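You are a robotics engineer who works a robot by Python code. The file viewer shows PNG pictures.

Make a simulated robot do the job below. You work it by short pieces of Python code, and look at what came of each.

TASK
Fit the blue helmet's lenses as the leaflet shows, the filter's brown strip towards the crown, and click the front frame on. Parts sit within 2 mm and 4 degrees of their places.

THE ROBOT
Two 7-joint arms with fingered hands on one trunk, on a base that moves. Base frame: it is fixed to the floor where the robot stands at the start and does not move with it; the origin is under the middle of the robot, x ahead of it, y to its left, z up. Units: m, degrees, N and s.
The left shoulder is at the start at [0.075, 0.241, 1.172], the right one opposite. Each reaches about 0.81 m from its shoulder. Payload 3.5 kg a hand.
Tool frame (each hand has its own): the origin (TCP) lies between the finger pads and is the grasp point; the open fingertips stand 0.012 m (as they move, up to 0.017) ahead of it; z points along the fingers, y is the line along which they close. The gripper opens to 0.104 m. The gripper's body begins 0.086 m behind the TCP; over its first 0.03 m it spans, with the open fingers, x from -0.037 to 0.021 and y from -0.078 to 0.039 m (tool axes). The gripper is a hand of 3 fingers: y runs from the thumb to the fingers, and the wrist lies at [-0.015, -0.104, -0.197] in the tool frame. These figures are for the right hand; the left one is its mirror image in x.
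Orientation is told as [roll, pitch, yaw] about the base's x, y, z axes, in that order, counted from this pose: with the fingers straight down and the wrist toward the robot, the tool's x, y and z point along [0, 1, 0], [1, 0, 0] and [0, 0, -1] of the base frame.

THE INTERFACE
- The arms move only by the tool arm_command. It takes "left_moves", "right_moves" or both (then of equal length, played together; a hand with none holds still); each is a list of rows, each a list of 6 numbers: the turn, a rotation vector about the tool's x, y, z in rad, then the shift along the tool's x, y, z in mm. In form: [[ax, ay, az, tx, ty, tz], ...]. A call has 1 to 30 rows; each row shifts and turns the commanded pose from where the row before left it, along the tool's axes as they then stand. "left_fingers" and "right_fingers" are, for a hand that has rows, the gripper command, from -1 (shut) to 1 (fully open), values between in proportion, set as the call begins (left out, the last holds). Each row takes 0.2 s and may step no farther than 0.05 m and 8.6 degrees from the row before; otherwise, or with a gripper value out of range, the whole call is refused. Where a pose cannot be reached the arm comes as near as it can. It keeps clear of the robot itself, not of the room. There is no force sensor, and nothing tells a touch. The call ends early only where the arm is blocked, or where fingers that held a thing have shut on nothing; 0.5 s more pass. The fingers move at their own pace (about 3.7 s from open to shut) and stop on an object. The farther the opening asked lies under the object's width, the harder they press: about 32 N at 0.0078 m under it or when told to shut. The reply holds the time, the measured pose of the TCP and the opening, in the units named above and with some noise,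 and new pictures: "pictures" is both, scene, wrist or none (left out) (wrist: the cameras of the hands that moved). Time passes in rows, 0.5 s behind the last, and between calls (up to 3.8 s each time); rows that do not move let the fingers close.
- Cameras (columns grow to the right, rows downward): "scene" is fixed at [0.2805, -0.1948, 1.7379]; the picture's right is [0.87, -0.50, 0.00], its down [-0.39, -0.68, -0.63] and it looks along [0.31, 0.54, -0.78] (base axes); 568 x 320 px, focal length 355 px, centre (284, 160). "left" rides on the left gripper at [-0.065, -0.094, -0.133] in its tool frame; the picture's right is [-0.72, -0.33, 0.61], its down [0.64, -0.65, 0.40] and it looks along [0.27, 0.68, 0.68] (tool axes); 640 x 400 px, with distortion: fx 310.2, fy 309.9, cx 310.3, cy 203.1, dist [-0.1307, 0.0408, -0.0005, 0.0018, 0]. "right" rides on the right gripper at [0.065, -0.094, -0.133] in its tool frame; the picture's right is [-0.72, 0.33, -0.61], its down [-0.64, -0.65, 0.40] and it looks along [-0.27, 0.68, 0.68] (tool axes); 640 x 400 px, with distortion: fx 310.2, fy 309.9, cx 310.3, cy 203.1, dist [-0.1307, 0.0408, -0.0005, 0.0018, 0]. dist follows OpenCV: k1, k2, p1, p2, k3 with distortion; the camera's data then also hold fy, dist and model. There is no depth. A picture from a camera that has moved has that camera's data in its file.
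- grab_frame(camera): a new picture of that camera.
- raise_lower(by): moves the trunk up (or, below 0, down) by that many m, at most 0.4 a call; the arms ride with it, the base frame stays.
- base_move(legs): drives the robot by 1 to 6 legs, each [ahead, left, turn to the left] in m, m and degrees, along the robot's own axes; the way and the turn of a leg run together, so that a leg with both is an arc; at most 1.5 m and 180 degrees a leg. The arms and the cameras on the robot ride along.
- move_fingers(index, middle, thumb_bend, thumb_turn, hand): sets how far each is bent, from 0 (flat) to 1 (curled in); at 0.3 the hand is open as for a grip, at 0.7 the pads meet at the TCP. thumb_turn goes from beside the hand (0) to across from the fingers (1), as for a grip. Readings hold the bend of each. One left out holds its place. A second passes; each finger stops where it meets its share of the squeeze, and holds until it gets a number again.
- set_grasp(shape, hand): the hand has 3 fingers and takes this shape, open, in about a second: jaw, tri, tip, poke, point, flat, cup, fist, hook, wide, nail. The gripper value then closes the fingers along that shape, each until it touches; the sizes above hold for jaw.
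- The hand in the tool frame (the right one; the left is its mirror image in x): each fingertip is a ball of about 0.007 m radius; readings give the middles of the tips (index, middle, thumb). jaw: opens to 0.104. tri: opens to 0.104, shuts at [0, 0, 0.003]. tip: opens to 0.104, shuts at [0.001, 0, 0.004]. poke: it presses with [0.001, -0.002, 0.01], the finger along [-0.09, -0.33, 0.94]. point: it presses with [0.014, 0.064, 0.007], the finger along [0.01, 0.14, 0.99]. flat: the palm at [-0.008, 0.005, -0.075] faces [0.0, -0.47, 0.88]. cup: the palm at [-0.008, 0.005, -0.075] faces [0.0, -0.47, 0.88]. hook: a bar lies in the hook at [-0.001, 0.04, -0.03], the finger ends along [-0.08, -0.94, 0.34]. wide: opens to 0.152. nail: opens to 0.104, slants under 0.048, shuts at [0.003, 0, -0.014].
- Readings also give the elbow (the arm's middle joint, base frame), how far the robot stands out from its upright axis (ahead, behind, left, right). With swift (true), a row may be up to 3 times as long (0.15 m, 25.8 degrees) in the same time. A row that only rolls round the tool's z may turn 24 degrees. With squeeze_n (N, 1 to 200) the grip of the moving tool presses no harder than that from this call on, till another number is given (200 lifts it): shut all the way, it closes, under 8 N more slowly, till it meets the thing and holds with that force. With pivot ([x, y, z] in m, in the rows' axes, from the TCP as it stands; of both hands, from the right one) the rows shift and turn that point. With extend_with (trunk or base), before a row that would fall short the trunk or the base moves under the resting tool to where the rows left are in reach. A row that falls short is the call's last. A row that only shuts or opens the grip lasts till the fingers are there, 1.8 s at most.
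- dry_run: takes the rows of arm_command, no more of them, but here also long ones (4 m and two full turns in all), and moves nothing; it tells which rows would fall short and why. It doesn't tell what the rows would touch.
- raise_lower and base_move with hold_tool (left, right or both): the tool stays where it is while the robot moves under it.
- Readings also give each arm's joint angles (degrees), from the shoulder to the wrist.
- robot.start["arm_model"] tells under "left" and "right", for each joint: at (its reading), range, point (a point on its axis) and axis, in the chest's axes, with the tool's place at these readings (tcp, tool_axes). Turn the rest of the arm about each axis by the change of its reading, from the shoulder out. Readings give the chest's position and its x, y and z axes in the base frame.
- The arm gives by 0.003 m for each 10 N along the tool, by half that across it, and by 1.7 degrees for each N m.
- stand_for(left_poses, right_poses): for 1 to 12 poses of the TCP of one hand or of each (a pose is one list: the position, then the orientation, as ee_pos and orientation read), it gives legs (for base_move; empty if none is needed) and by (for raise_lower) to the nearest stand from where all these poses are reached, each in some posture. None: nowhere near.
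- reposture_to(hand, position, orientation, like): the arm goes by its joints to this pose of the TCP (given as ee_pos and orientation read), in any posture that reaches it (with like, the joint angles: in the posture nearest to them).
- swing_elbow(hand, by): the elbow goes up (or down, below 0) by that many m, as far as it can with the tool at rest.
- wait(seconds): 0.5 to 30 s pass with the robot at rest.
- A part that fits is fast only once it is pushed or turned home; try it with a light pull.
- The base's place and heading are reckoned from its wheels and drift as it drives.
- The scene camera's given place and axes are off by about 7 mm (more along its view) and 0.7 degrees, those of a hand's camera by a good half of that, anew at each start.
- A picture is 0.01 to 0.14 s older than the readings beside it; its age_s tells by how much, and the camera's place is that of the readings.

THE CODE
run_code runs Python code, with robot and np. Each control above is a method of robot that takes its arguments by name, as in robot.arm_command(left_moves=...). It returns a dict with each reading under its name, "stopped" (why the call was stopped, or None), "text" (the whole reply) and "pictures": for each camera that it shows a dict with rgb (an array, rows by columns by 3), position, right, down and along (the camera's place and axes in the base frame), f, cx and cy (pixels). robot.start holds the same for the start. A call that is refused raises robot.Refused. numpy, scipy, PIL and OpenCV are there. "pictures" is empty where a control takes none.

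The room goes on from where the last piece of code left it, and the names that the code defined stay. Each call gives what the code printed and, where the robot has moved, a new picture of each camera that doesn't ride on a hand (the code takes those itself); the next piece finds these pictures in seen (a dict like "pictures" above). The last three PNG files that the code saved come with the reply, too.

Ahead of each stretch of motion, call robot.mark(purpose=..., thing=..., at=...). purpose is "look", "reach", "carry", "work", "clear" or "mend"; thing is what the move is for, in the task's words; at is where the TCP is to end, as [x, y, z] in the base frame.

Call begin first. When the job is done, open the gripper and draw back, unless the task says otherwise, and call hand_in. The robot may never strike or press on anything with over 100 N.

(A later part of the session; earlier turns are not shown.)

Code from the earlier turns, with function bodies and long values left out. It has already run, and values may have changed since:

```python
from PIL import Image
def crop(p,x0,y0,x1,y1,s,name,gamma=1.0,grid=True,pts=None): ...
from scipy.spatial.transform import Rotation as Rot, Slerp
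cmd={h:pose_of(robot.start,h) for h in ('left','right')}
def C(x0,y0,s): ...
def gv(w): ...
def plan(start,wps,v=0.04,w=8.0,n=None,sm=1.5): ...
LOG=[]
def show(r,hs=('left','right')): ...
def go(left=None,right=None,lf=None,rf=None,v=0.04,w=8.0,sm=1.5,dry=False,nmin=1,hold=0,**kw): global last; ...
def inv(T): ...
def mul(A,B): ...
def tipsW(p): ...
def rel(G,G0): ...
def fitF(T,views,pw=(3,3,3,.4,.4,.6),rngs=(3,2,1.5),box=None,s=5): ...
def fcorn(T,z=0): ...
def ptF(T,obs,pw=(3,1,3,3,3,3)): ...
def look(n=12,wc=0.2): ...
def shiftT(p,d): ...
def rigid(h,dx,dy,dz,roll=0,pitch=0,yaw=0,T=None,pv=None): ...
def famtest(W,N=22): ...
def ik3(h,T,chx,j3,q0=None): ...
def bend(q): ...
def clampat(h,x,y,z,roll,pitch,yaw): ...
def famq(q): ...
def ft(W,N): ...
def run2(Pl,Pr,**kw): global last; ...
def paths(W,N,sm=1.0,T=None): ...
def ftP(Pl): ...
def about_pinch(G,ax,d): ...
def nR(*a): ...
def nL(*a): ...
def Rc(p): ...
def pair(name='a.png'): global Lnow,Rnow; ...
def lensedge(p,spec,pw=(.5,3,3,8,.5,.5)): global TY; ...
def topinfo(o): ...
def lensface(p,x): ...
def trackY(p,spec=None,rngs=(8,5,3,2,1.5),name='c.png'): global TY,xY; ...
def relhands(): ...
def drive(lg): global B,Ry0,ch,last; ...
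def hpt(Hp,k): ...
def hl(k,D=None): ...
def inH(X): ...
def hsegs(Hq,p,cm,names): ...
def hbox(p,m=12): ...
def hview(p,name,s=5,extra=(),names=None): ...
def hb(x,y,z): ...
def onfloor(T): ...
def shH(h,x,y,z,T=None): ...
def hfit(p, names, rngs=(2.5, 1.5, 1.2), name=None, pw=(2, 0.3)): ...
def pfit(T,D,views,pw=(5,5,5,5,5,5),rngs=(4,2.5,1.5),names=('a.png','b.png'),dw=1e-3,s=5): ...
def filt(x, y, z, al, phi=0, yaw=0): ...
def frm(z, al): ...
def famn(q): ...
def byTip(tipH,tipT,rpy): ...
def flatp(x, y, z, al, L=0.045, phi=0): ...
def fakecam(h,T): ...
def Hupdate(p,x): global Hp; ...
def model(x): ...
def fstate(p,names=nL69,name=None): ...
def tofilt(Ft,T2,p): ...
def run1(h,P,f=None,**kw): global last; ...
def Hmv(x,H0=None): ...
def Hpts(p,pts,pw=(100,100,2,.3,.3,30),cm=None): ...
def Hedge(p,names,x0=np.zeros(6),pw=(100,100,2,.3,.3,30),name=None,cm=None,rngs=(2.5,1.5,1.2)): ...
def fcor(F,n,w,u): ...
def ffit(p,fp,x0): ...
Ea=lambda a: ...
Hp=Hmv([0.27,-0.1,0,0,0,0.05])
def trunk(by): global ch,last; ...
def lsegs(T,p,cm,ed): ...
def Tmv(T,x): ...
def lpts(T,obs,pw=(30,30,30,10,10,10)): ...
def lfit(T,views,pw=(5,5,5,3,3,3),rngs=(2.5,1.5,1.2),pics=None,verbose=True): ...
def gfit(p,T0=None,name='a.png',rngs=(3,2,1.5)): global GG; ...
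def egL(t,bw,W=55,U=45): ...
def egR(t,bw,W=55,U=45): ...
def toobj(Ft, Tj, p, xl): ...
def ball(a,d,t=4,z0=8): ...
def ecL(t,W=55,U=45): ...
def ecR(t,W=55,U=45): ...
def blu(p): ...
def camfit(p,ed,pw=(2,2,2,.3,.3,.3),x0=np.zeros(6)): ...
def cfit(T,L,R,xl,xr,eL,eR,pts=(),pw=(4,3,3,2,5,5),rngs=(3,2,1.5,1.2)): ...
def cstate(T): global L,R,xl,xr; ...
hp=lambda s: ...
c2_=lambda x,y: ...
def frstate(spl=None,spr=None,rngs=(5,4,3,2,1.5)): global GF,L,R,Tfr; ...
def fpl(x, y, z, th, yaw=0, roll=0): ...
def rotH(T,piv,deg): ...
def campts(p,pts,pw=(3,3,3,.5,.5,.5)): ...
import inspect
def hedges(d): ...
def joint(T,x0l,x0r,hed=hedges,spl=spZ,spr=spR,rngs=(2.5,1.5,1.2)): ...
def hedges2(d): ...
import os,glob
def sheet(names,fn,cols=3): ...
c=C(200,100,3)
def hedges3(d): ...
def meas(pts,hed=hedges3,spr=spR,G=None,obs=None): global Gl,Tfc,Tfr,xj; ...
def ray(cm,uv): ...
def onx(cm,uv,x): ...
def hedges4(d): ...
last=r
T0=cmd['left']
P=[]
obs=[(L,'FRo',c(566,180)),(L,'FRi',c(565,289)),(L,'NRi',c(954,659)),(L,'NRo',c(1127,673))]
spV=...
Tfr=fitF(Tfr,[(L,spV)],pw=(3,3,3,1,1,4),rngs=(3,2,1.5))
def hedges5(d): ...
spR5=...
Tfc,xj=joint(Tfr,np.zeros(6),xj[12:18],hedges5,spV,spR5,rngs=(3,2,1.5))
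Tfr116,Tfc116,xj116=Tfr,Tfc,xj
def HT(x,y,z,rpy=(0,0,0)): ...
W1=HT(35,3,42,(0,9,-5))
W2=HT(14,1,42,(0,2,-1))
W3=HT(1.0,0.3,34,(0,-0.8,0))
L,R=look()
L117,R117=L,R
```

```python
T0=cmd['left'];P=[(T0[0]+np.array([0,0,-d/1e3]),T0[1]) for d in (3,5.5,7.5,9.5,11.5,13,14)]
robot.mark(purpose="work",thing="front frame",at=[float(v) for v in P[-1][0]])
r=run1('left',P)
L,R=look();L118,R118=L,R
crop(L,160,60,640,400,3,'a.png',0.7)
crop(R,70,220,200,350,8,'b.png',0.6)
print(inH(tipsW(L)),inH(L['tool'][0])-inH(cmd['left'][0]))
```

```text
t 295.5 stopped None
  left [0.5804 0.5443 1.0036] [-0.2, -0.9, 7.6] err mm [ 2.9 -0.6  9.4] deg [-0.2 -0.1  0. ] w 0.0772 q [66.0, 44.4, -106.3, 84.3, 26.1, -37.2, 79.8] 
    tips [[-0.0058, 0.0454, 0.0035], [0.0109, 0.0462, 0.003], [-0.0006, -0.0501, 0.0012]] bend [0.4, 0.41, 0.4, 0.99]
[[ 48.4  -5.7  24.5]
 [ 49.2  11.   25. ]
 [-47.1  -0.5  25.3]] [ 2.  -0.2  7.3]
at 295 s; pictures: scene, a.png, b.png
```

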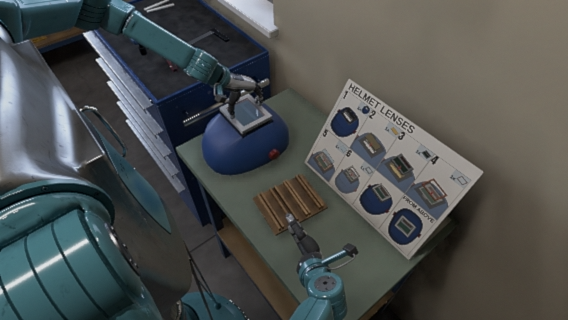

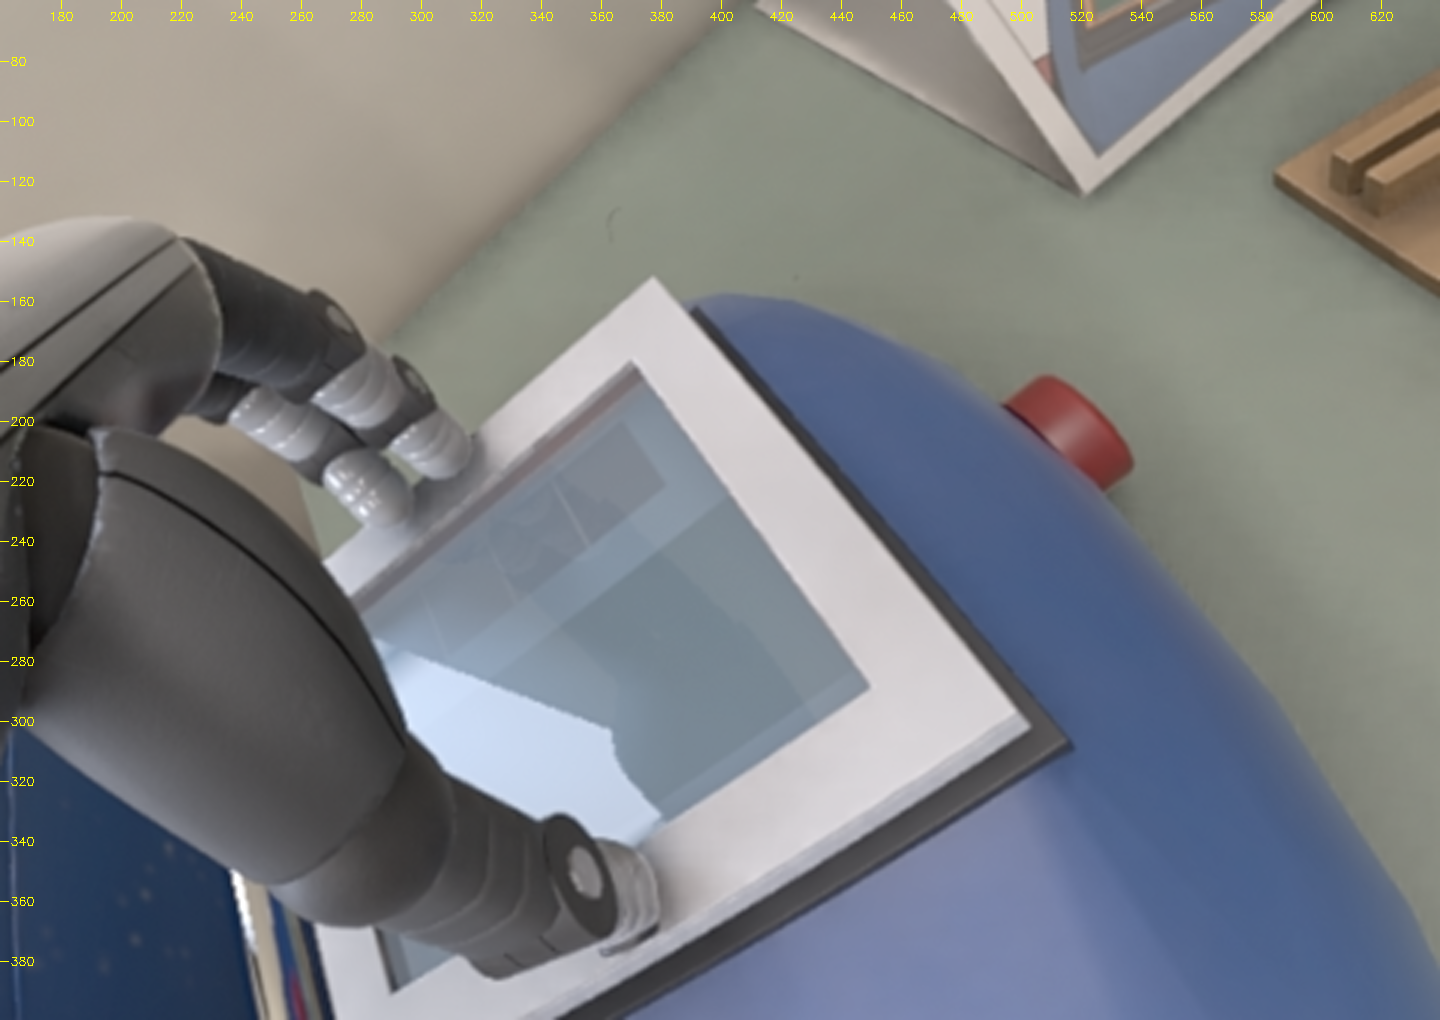

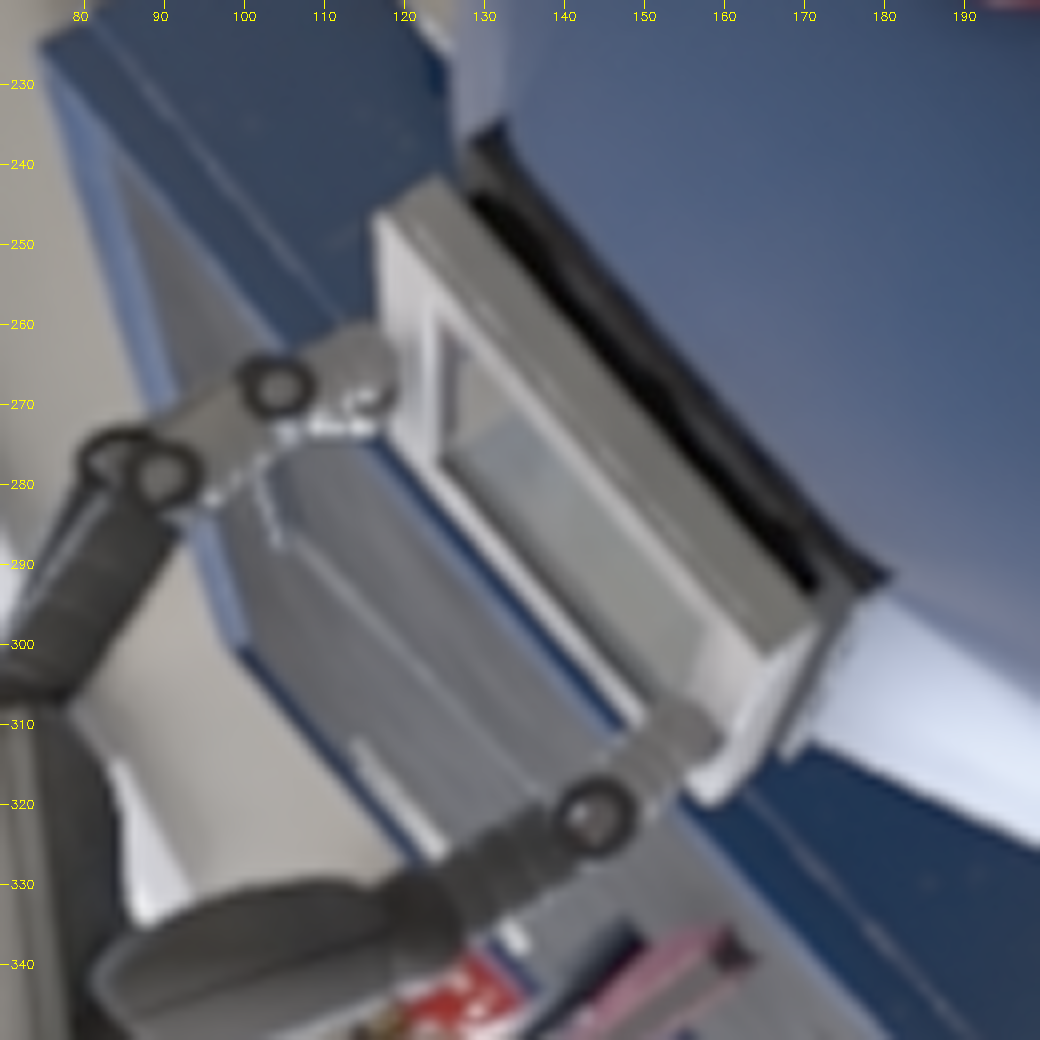

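```python
def hedges6(d):
    hz=14.3+d[0];a=49.9+d[1];b=60+d[1];fa=56.7+d[2];fb=66.8+d[2]
    eL=[((52,-fb,0),(-52,-fb,0)),((-fa,-62,-1),(-fa,25,-1))]
    eR=[((46,-b,0),(-46,-b,0)),((a,-b,0.5),(a,-b,3)),((-a,-b,0.5),(-a,-b,3)),((-fa,-55,0),(-fa,55,0))]
    return eL,eR
spW=[('to','F',0.03,0.35),('ti','F',0.03,0.35),('ti','F',0.7,0.85),('to','R',0.05,0.95),('ti','R',0.05,0.95),('ti','L',0.88,0.97),('to','L',0.72,0.85),('ti','N',0.62,0.97)]
spR6=[('to','F',0.1,0.35),('to','R',0.05,0.95),('bo','R',0.08,0.92),('ti','R',0.05,0.95),('ti','L',0.1,0.8)]
res={}
for nm,(l_,r_) in {'before':(L117,R117),'press':(L118,R118)}.items():
    L,R=l_,r_
    c_=C(160,60,3)
    ob={'before':[(654,280),(636,364),(871,682),(1010,703)],'press':[(653,275),(634,359),(871,687),(1017,710)]}[nm]
    T=ptF(Tfr116,[(L,k,c_(*u)) for k,u in zip(['FRo','FRi','NRi','NRo'],ob)],pw=(3,3,3,1,1,3))
    res[nm]=joint(T,np.zeros(6),xj116[12:18],hedges6,spW,spR6,rngs=(3,2,1.5))
print(rel(res['press'][0],res['before'][0]))
a=[]
for p in (R117,R118):
    crop(p,105,228,190,330,8,'t.png',0.5);a.append(np.array(Image.open('t.png')))
Image.fromarray(np.hstack(a)).save('c.png')
```

```text
pt [ 1.35  1.12 -1.52 -0.5  -0.3   0.13] [ 0.3  0.4 -0.4 -0.3 -0.1 -0.3  0.2  0.2]
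LtoF:31/-0.09/0.02 LtiF:23/0.19/0.09 LtiF:9/-0.06/0.10 LtoR:82/-0.19/0.10 LtiR:59/0.20/0.09 LtiL:6/0.11/0.00 LtoL:12/-0.06/0.05 LtiN:36/0.00/0.01 RtoF:3/-0.15/0.01 RtoR:33/0.09/0.10 RboR:30/-0.29/0.05 RtiR:2/0.70/0.10 RtiL:16/0.04/0.09 0:85/0.00/0.10 1:79/-0.00/0.09 0:30/0.00/0.11 1:3/0.19/0.00 2:3/-0.09/0.10 3:7/0.00/0.10
[-0.61 -1.56  3.01  0.25  0.38  0.16 -0.04 -0.76 -0.92  0.18 -0.01 -0.28  2.58 -0.95 -4.3  -0.12  0.   -0.11 -0.   -0.13 -0.1 ] [0.31 0.29 0.43 0.27 0.32 0.19]
[[ 56.5  65.5   7.1]
 [ 56.3 -63.5   7.4]
 [-52.7 -63.3   7.2]
 [-52.5  65.7   6.9]]
zyx [-0.12 -0.11 -0.12]
pt [ 0.14 -0.01 -2.65 -0.21  0.24  0.01] [ 0.3  0.1 -0.5 -0.1  0.1 -0.3  0.   0.2]
LtoF:31/-0.10/0.01 LtiF:25/0.20/0.09 LtiF:9/-0.02/0.10 LtoR:84/-0.27/0.09 LtiR:60/0.31/0.09 LtiL:6/0.21/0.00 LtoL:11/-0.20/0.01 LtiN:37/-0.01/0.10 RtoF:3/-0.07/0.10 RtoR:33/0.10/0.10 RboR:30/-0.29/0.09 RtiR:2/0.52/0.00 RtiL:16/0.02/0.09 0:87/-0.00/0.10 1:77/-0.01/0.09 0:2/0.07/0.04 1:3/0.23/0.00 2:3/-0.25/0.00 3:7/0.06/0.21
[ 0.55 -0.79  2.52  0.07 -0.2   0.27 -0.96 -1.49 -1.17  0.13 -0.09 -0.27  3.32 -0.7  -4.73 -0.15  0.06 -0.03  0.   -0.18  0.02] [0.31 0.3  0.54 0.27 0.34 0.19]
[[ 56.5  65.1   5.6]
 [ 56.2 -63.9   5.7]
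 [-52.8 -63.7   5.4]
 [-52.5  65.3   5.4]]
zyx [-0.12 -0.14 -0.02]
[-0.02 -0.37 -1.64  0.11 -0.03 -0.  ]
at 295 s; pictures: b.png, t.png, c.png
```

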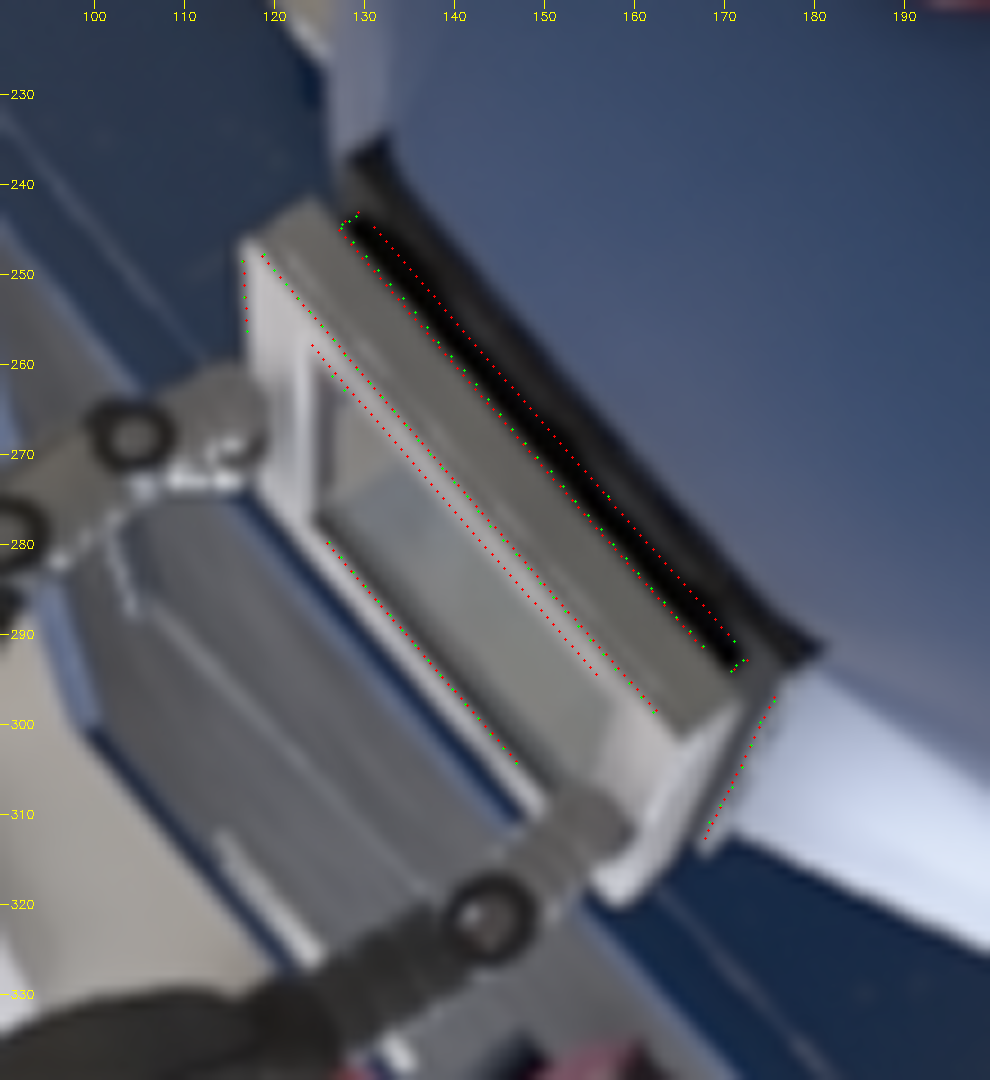

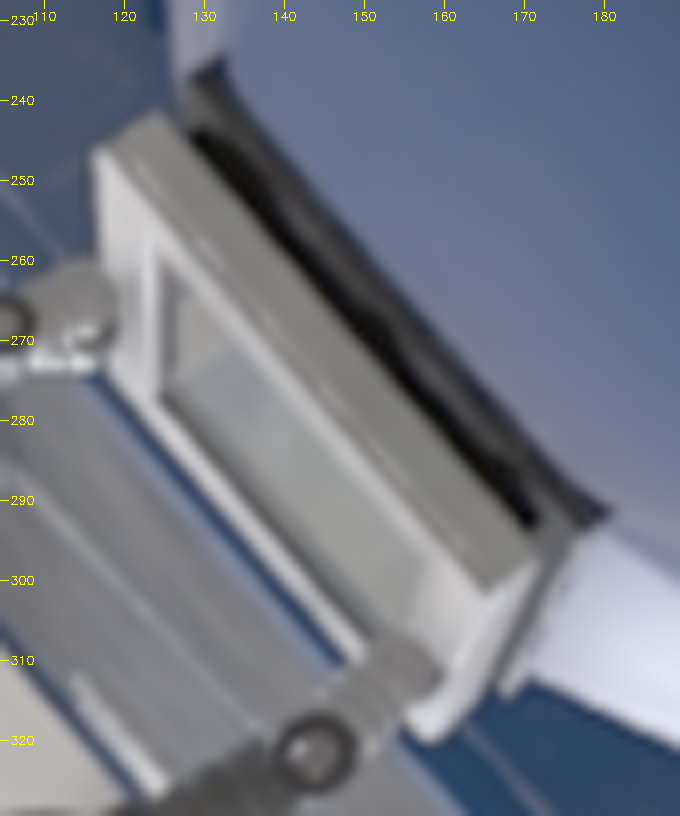

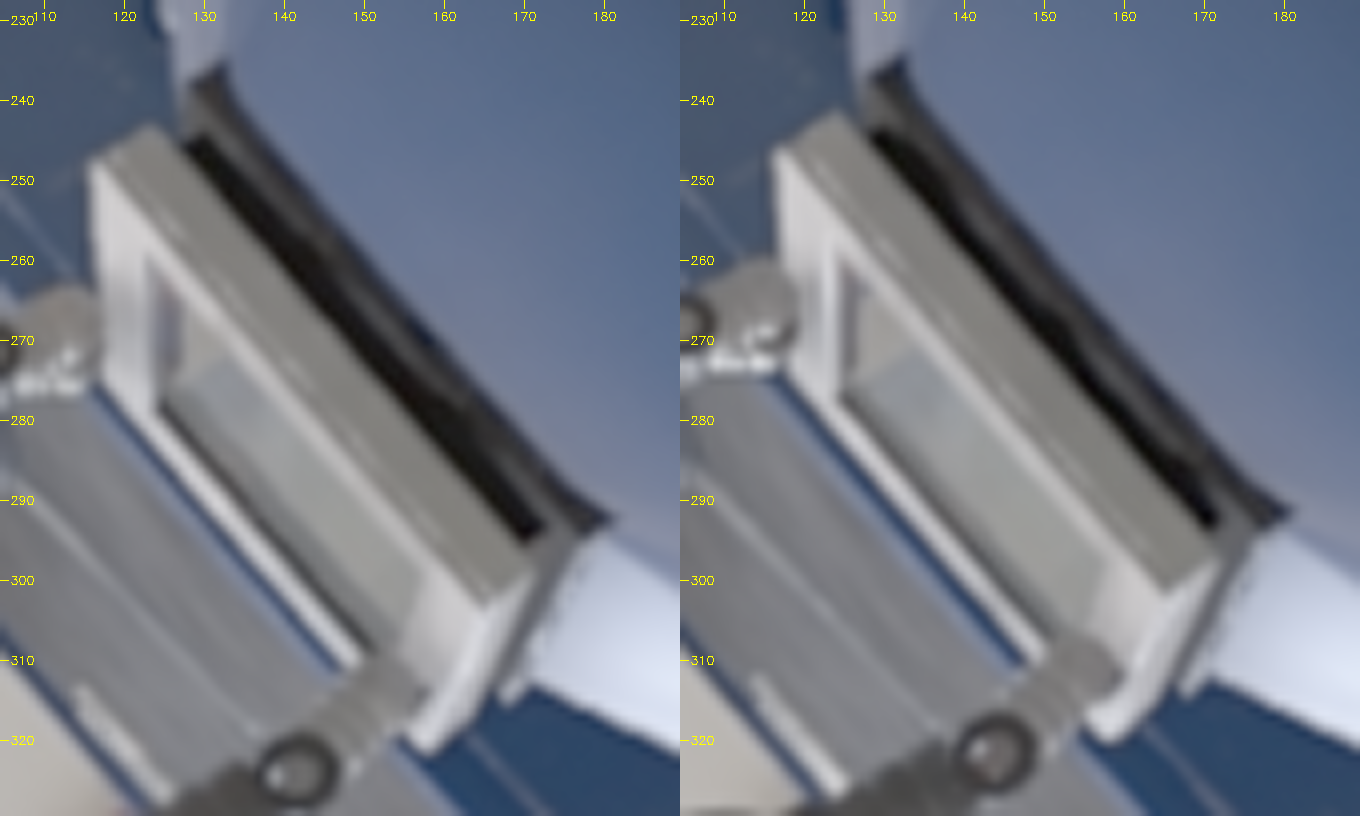

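```python
for n in ('L99','L100','L101'): print(n,globals()[n]['tips'].round(4).tolist())
T0=cmd['left'];P=[(T0[0]+np.array([0,0,-d/1e3]),T0[1]) for d in (2,3.5)]
robot.mark(purpose="work",thing="front frame",at=[float(v) for v in P[-1][0]])
r=run1('left',P)
L,R=look(wc=0);L119,R119=L,R
T=fitF(mul(inv(shiftT(L118,res['press'][1][6:12])[1]),res['press'][0]),[(L,spW)],pw=(3,3,3,1,1,2),rngs=(5,4,3,2,1.5))
res['firm']=joint(T,np.zeros(6),res['press'][1][12:18],hedges6,spW,spR6,rngs=(3,2,1.5))
print(rel(res['firm'][0],res['before'][0]));Tfr119=T;print(inH(fcorn(T,0)).tolist())
```

```text
L99 [[-0.006, 0.0672, -0.0025], [0.0108, 0.0675, -0.0011], [-0.003, -0.07, -0.0046]]
L100 [[-0.0057, 0.0602, 0.0035], [0.0114, 0.0575, 0.004], [-0.0004, -0.0605, 0.0015]]
L101 [[-0.0067, 0.0485, 0.0041], [0.0108, 0.0455, 0.0028], [0.0001, -0.0484, 0.0043]]
t 296.2 stopped None
  left [0.5804 0.5442 1.0038] [-0.3, -1.0, 7.9] err mm [ 2.9 -0.7 13.1] deg [-0.3 -0.2  0.3] w 0.0783 q [65.8, 44.3, -106.1, 84.2, 26.0, -37.2, 80.0] 
    tips [[-0.0058, 0.0454, 0.0035], [0.0108, 0.0457, 0.0043], [0.0003, -0.0503, 0.0025]] bend [0.4, 0.4, 0.4, 0.99]
LtoF:31/-0.09/0.00 LtiF:25/0.11/0.00 LtiF:9/0.00/0.00 LtoR:84/-0.29/0.09 LtiR:60/0.30/0.10 LtiL:6/0.13/0.00 LtoL:11/-0.08/0.00 LtiN:37/-0.00/0.10
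[ 0.92 -0.44  1.35 -0.03 -0.09 -0.    0.    0.    0.    0.    0.    0.  ] [0.14 0.09 0.19 0.24 0.17 0.15]
tips [[47.5, -6.9, 9.6], [47.7, 9.7, 8.7], [-48.3, -1.6, 8.9]]
LtoF:31/-0.10/0.10 LtiF:25/0.01/0.09 LtiF:9/0.09/0.00 LtoR:84/-0.35/0.15 LtiR:60/0.30/0.20 LtiL:6/0.09/0.00 LtoL:11/-0.01/0.10 LtiN:37/0.08/0.10 RtoF:4/0.81/0.21 RtoR:33/0.04/0.11 RboR:30/-0.49/0.12 RtiR:16/0.14/0.11 RtiL:16/-0.19/0.09 0:88/0.00/0.10 1:76/-0.00/0.10 0:30/0.05/0.14 1:1/0.09/0.00 2:1/0.83/0.00 3:6/-0.48/0.10
[ 0.73 -0.31 -1.87  1.01 -0.02  0.35  2.45 -1.37  1.71 -0.44 -0.36  0.37  2.55 -0.18 -8.85  0.59  0.56 -0.56  0.    0.02 -0.16] [0.33 0.31 0.43 0.28 0.33 0.2 ]
[[ 57.   65.6   4.2]
 [ 57.2 -63.4   1.6]
 [-51.8 -63.6   1.5]
 [-52.   65.4   4.1]]
zyx [ 0.08 -0.03  1.14]
[ 0.76 -0.35 -4.31  1.26  0.08  0.2 ]
[[56.7, 65.3, 16.7], [56.1, -63.7, 16.4], [-52.9, -63.2, 16.4], [-52.3, 65.8, 16.7]]
at 296 s; pictures: scene, a.png, b.png
```

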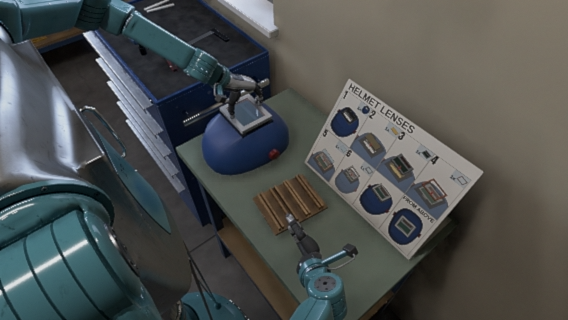

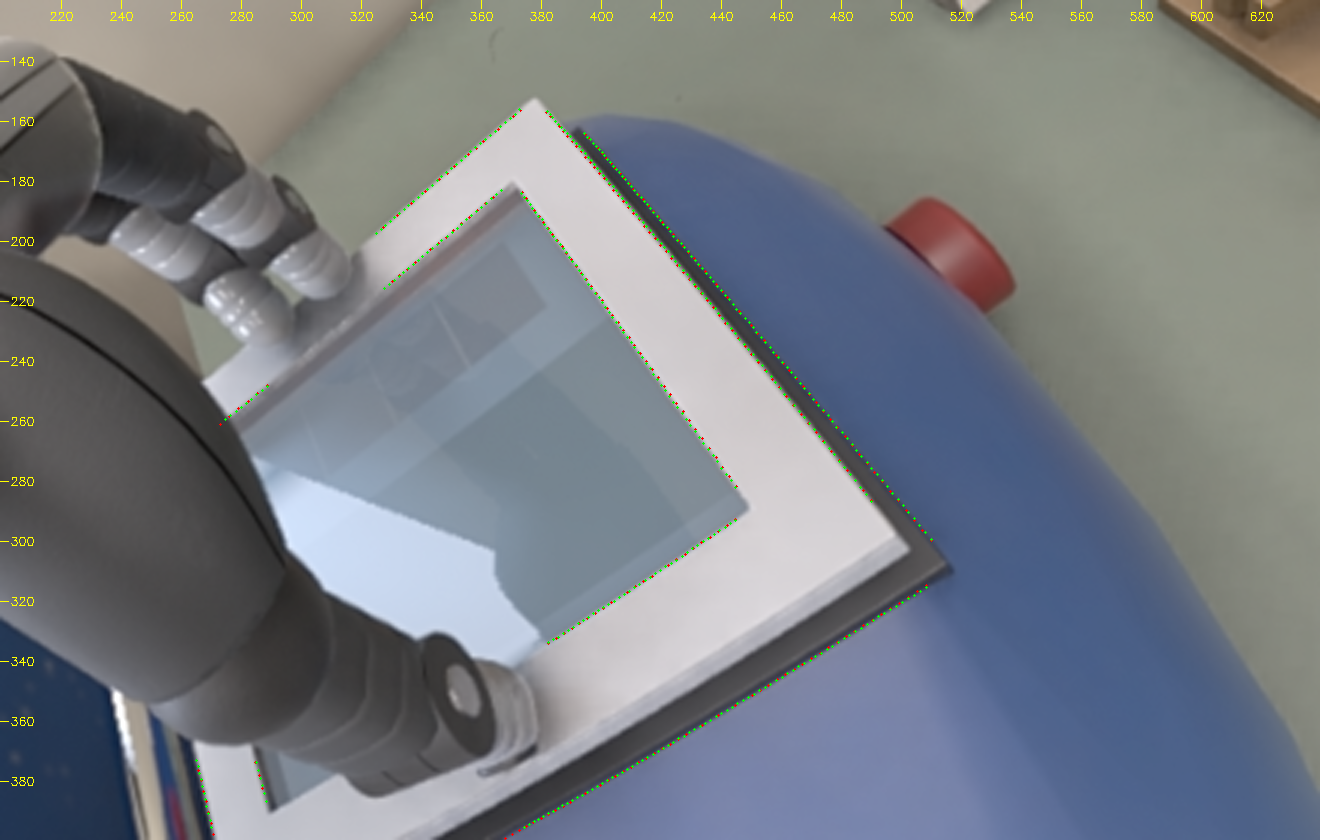

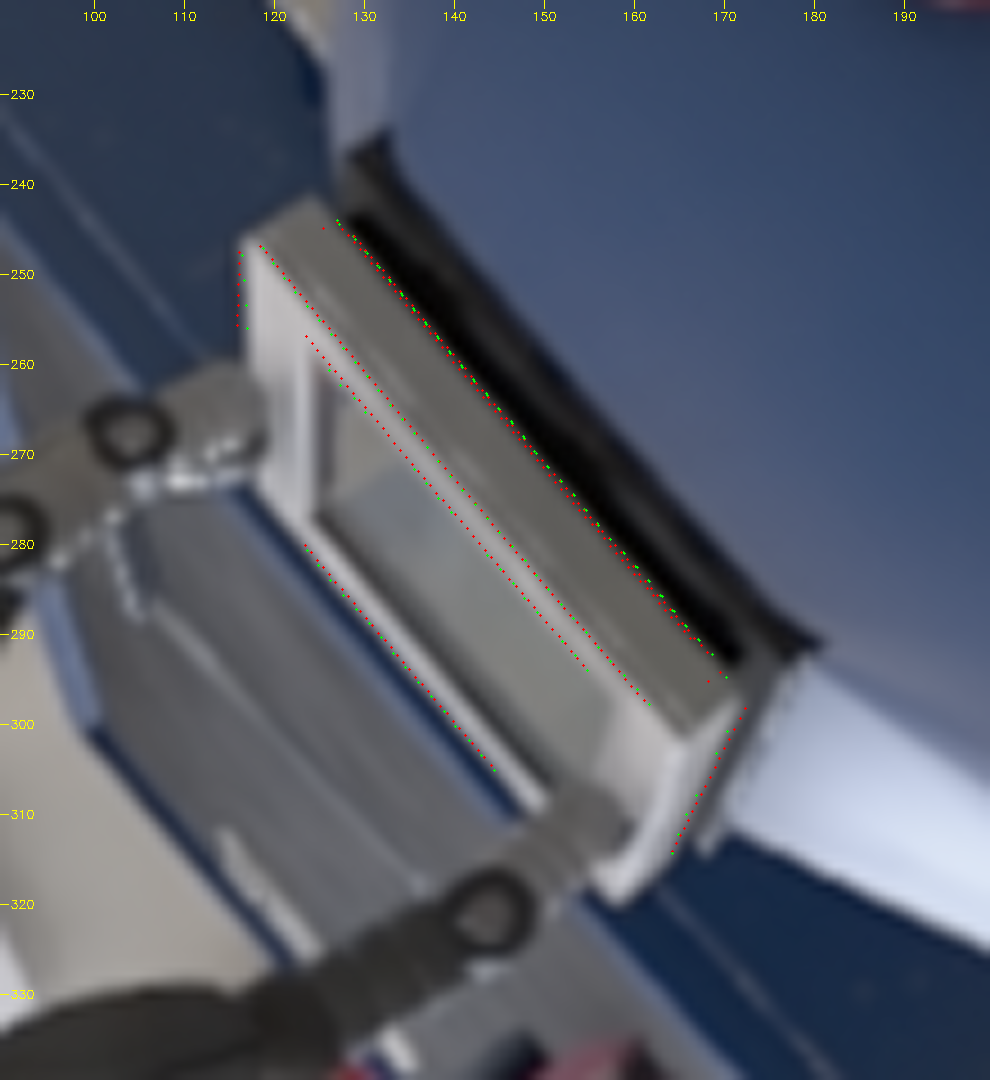

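```python
T0=cmd['left'];P=[(T0[0]+np.array([0,0,d/1e3]),T0[1]) for d in (6,12,17)]
robot.mark(purpose="reach",thing="front frame",at=[float(v) for v in HT(0.5,0.3,14.5)[0]])
r=run1('left',P)
r=robot.set_grasp(shape='wide',hand='left');last=r;LOG.append((r,dict(cmd)));show(r,['left'])
L,R=look();L120,R120=L,R
crop(L,160,60,640,400,3,'a.png',0.7)
a=[]
for p in (R117,R119,R120):
    crop(p,105,228,190,330,7,'t.png',0.5);a.append(np.array(Image.open('t.png')))
os.remove('t.png');Image.fromarray(np.hstack(a)).save('c.png')
print(inH(tipsW(L)))
```

```text
t 297.3 stopped None
  left [0.5781 0.5457 1.0076] [-0.2, -0.9, 7.6] err mm [ 0.6  0.8 -0.1] deg [-0.2 -0.1  0. ] w 0.0795 q [66.1, 45.5, -105.8, 86.3, 25.9, -38.2, 79.6] 
    tips [[-0.0058, 0.0454, 0.0035], [0.0104, 0.0496, 0.0038], [-0.0001, -0.0451, 0.0027]] bend [0.4, 0.38, 0.4, 0.99]
t 298.2 stopped None
  left [0.5782 0.546  1.0075] [-0.2, -0.9, 7.6] err mm [ 0.7  1.1 -0.2] deg [-0.2 -0.1  0. ] w 0.1479 q [66.1, 45.6, -105.8, 86.3, 25.8, -38.1, 79.7] 
    tips [[-0.006, 0.0828, -0.0137], [0.0111, 0.0817, -0.0118], [0.0011, -0.0831, -0.0139]] bend [0.15, 0.17, 0.0, 1.0]
[[ 84.1  -4.4  48. ]
 [ 83.   12.7  46.1]
 [-81.8   2.7  45.7]]
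at 298 s; pictures: scene, a.png, c.png
```

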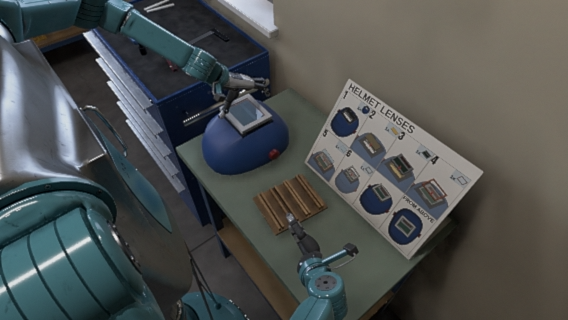

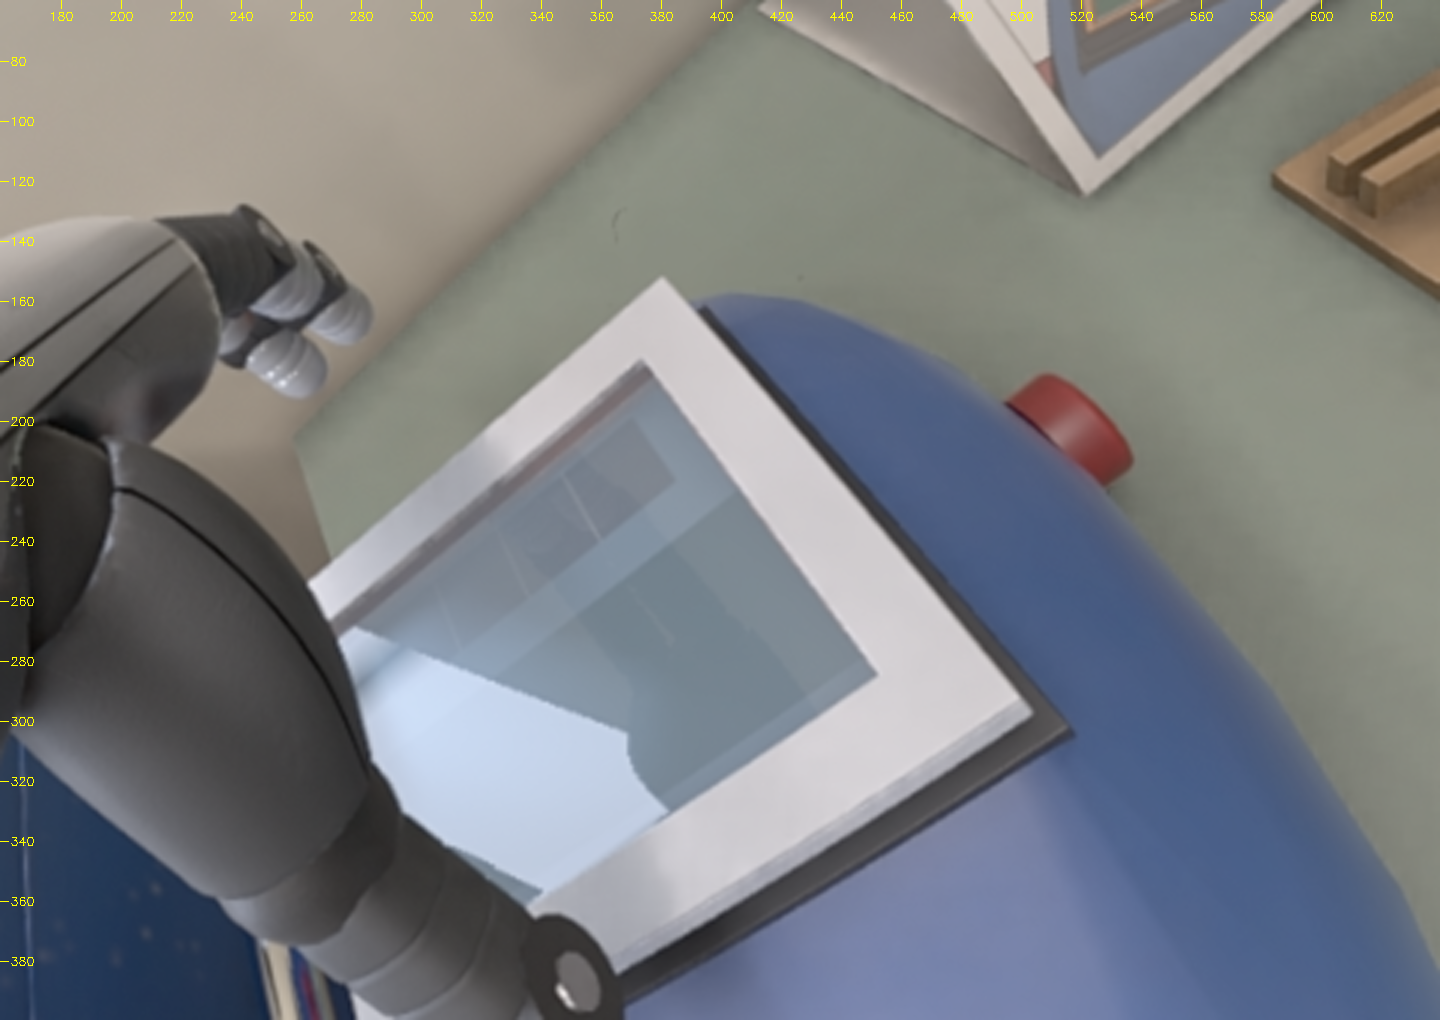

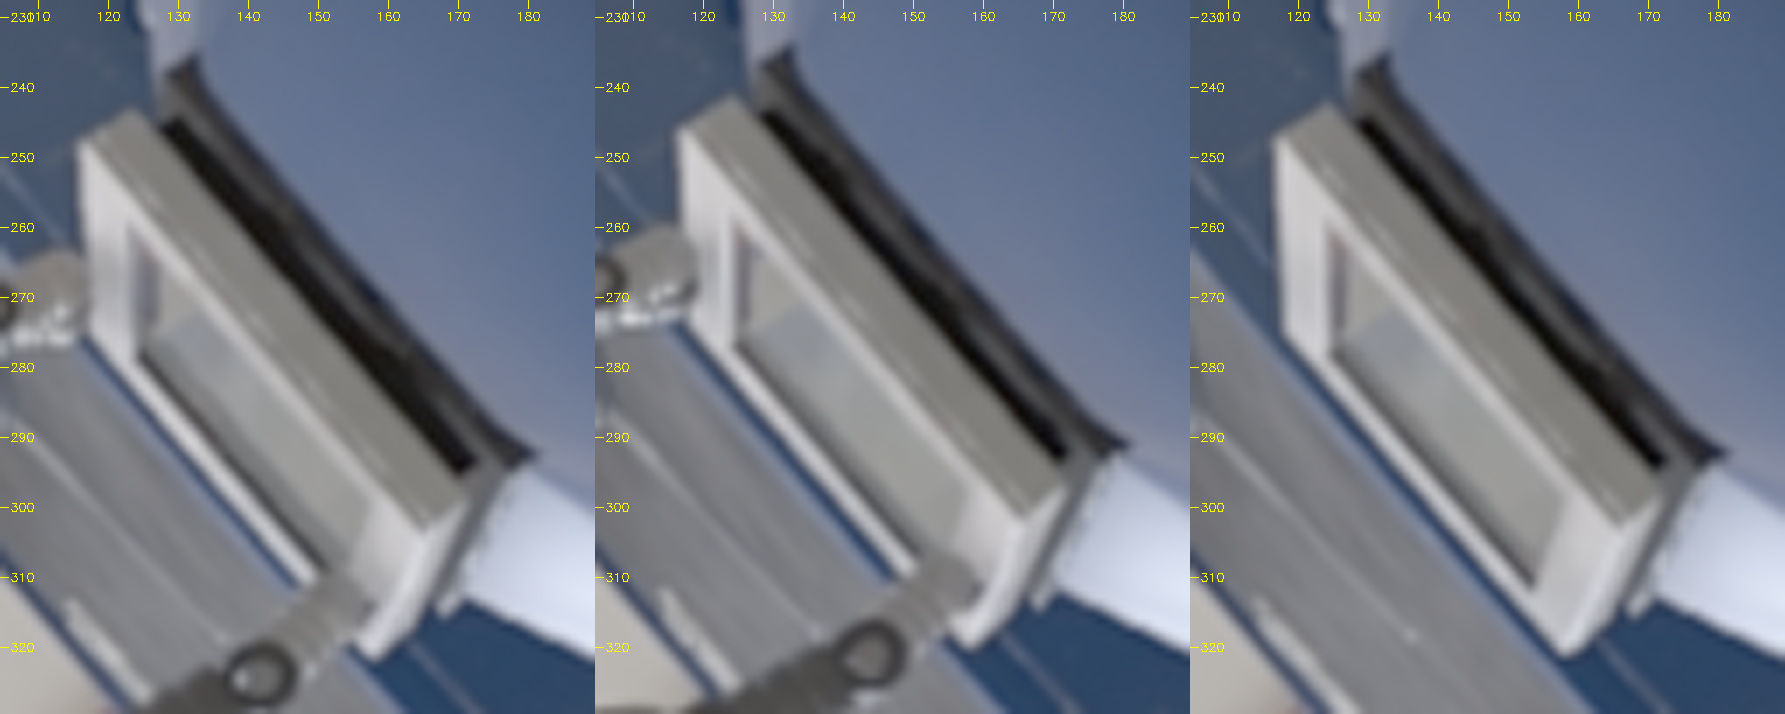

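```python
Tg=HT(1.2,0.3,13.0,(0,-0.8,0))
P=plan(cmd['left'],[Tg],0.04,8,4,1.5)
r=run1('left',P,2*0.121/0.152-1,squeeze_n=8)
L,R=look();L121,R121=L,R
crop(L,160,60,640,400,3,'a.png',0.7)
crop(R,70,220,200,350,8,'b.png',0.6)
print(inH(tipsW(L)))
```

```text
t 299.5 stopped None
  left [0.5797 0.5458 0.9873] [-0.2, -1.0, 7.6] err mm [2.  0.9 0.1] deg [-0.2 -0.2  0. ] w 0.1228 q [63.4, 43.6, -105.1, 82.2, 23.9, -36.1, 80.5] 
    tips [[-0.0056, 0.0671, -0.0024], [0.0109, 0.0675, -0.0005], [0.0005, -0.0693, -0.0034]] bend [0.26, 0.26, 0.0, 1.0]
[[ 69.3  -4.7  16.5]
 [ 69.7  11.7  14.6]
 [-67.1   1.5  15.3]]
at 299 s; pictures: scene, a.png, b.png
```

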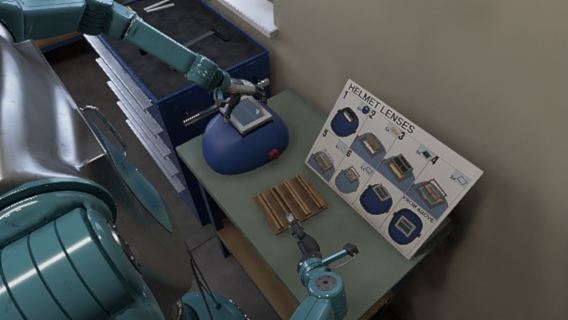

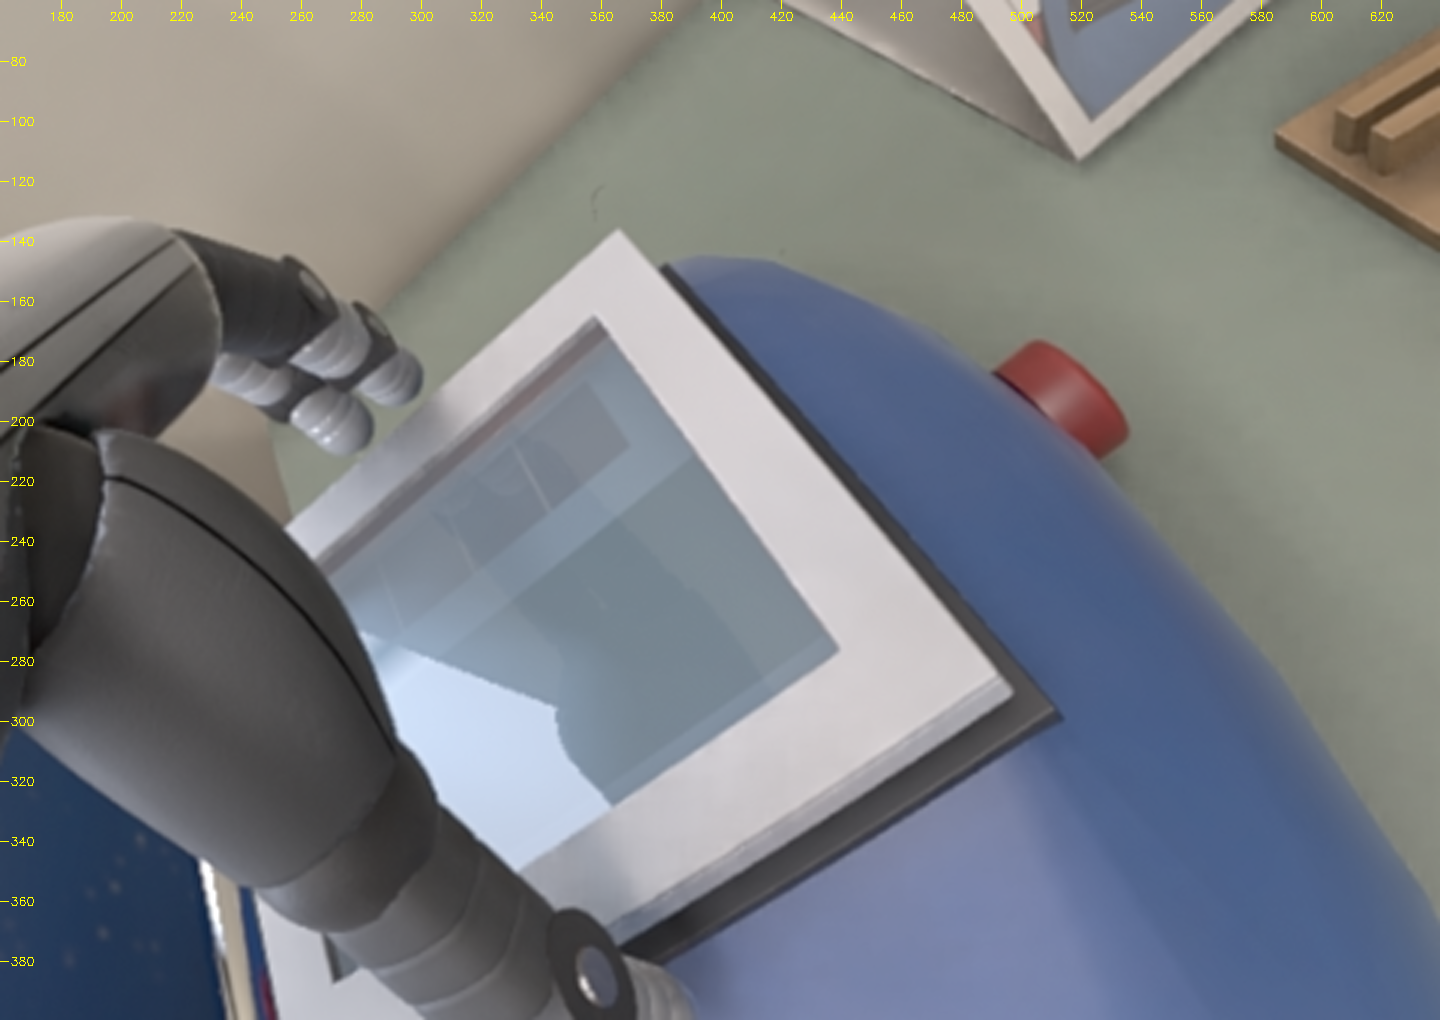

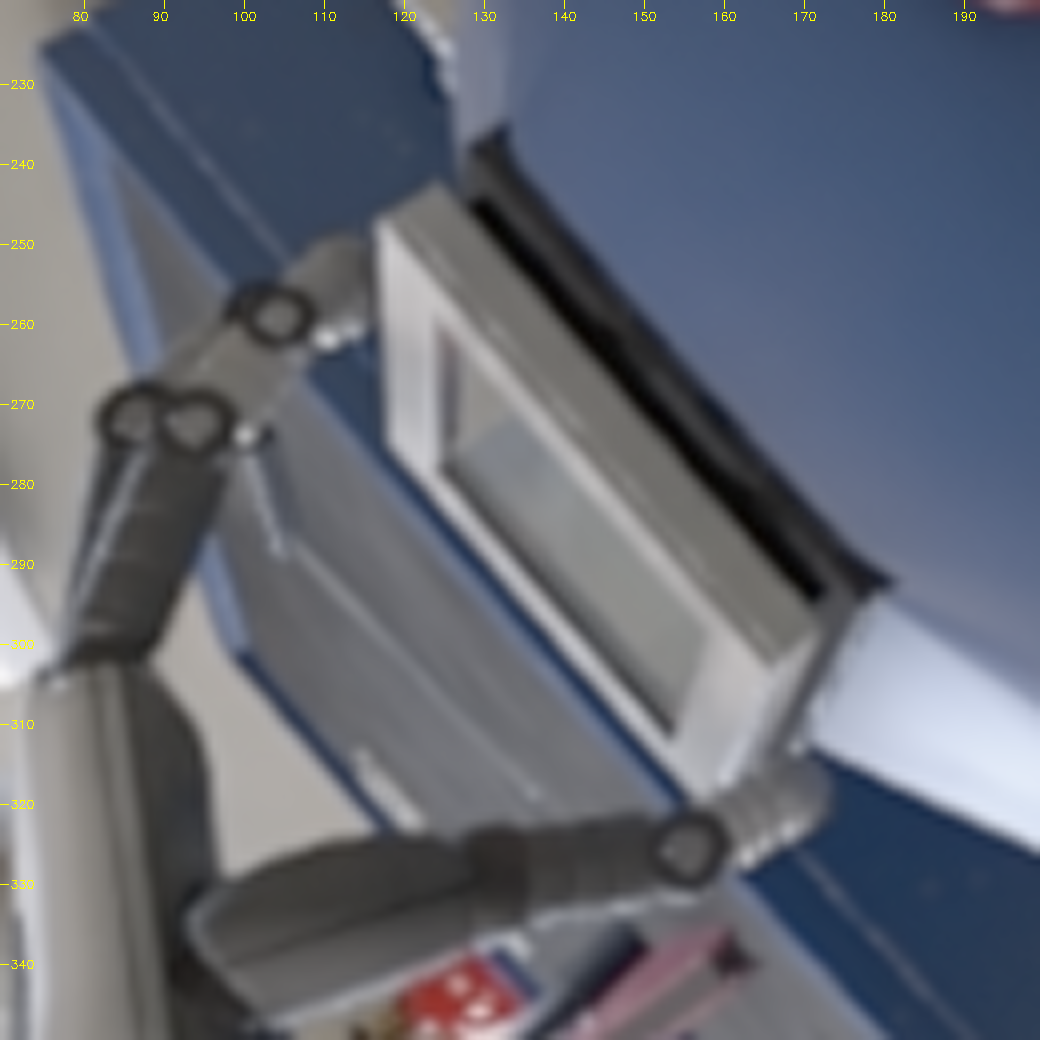

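```python
T0=cmd['left']
r=run1('left',[(T0[0]+np.array([0,0,-0.0005*k]),T0[1]) for k in (1,2,2,2,2)],2*0.092/0.152-1,squeeze_n=8)
L,R=look();L122,R122=L,R
print(inH(tipsW(L)))
if 0.103<r['left_grip_width']<0.116:
    T0=cmd['left'];P=[(T0[0]+np.array([0,0,d/1e3]),T0[1]) for d in (1.5,3,4.5)]
    robot.mark(purpose="work",thing="front frame",at=[float(v) for v in P[-1][0]])
    r=run1('left',P)
    L,R=look();L123,R123=L,R
    print(inH(tipsW(L)))
a=[];b=[]
for p,q in ((R122,L122),(R,L)):
    crop(p,95,222,195,335,8,'t.png',0.5);a.append(np.array(Image.open('t.png')))
    crop(q,230,120,550,400,3,'t.png',0.7);b.append(np.array(Image.open('t.png')))
os.remove('t.png');Image.fromarray(np.hstack(a)).save('c.png');Image.fromarray(np.hstack(b)).save('a.png')
```

```text
t 301.4 stopped None
  left [0.5785 0.5458 0.9868] [-0.2, -0.9, 7.6] err mm [0.8 0.9 0.6] deg [-0.2 -0.1  0. ] w 0.1062 q [63.3, 43.6, -105.1, 82.3, 24.0, -36.2, 80.5] 
    tips [[-0.0059, 0.0589, 0.0023], [0.0113, 0.0583, 0.004], [0.0006, -0.0617, 0.0015]] bend [0.31, 0.31, 0.34, 0.97]
[[ 60.6  -4.4  11. ]
 [ 60.1  12.8   9.2]
 [-60.    2.1  10. ]]
t 302.5 stopped None
  left [0.5791 0.5457 0.9897] [-0.2, -0.6, 7.6] err mm [ 1.4  0.8 -1. ] deg [-0.2  0.2  0. ] w 0.0986 q [63.6, 43.7, -105.1, 82.5, 24.4, -36.3, 80.2] 
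    tips [[-0.0059, 0.0589, 0.0023], [0.0113, 0.0583, 0.004], [0.0012, -0.0607, 0.0011]] bend [0.31, 0.31, 0.34, 0.97]
[[ 60.5  -4.5  13.7]
 [ 60.   12.7  11.9]
 [-59.1   2.5  13.5]]
at 302 s; pictures: scene, c.png, a.png
```

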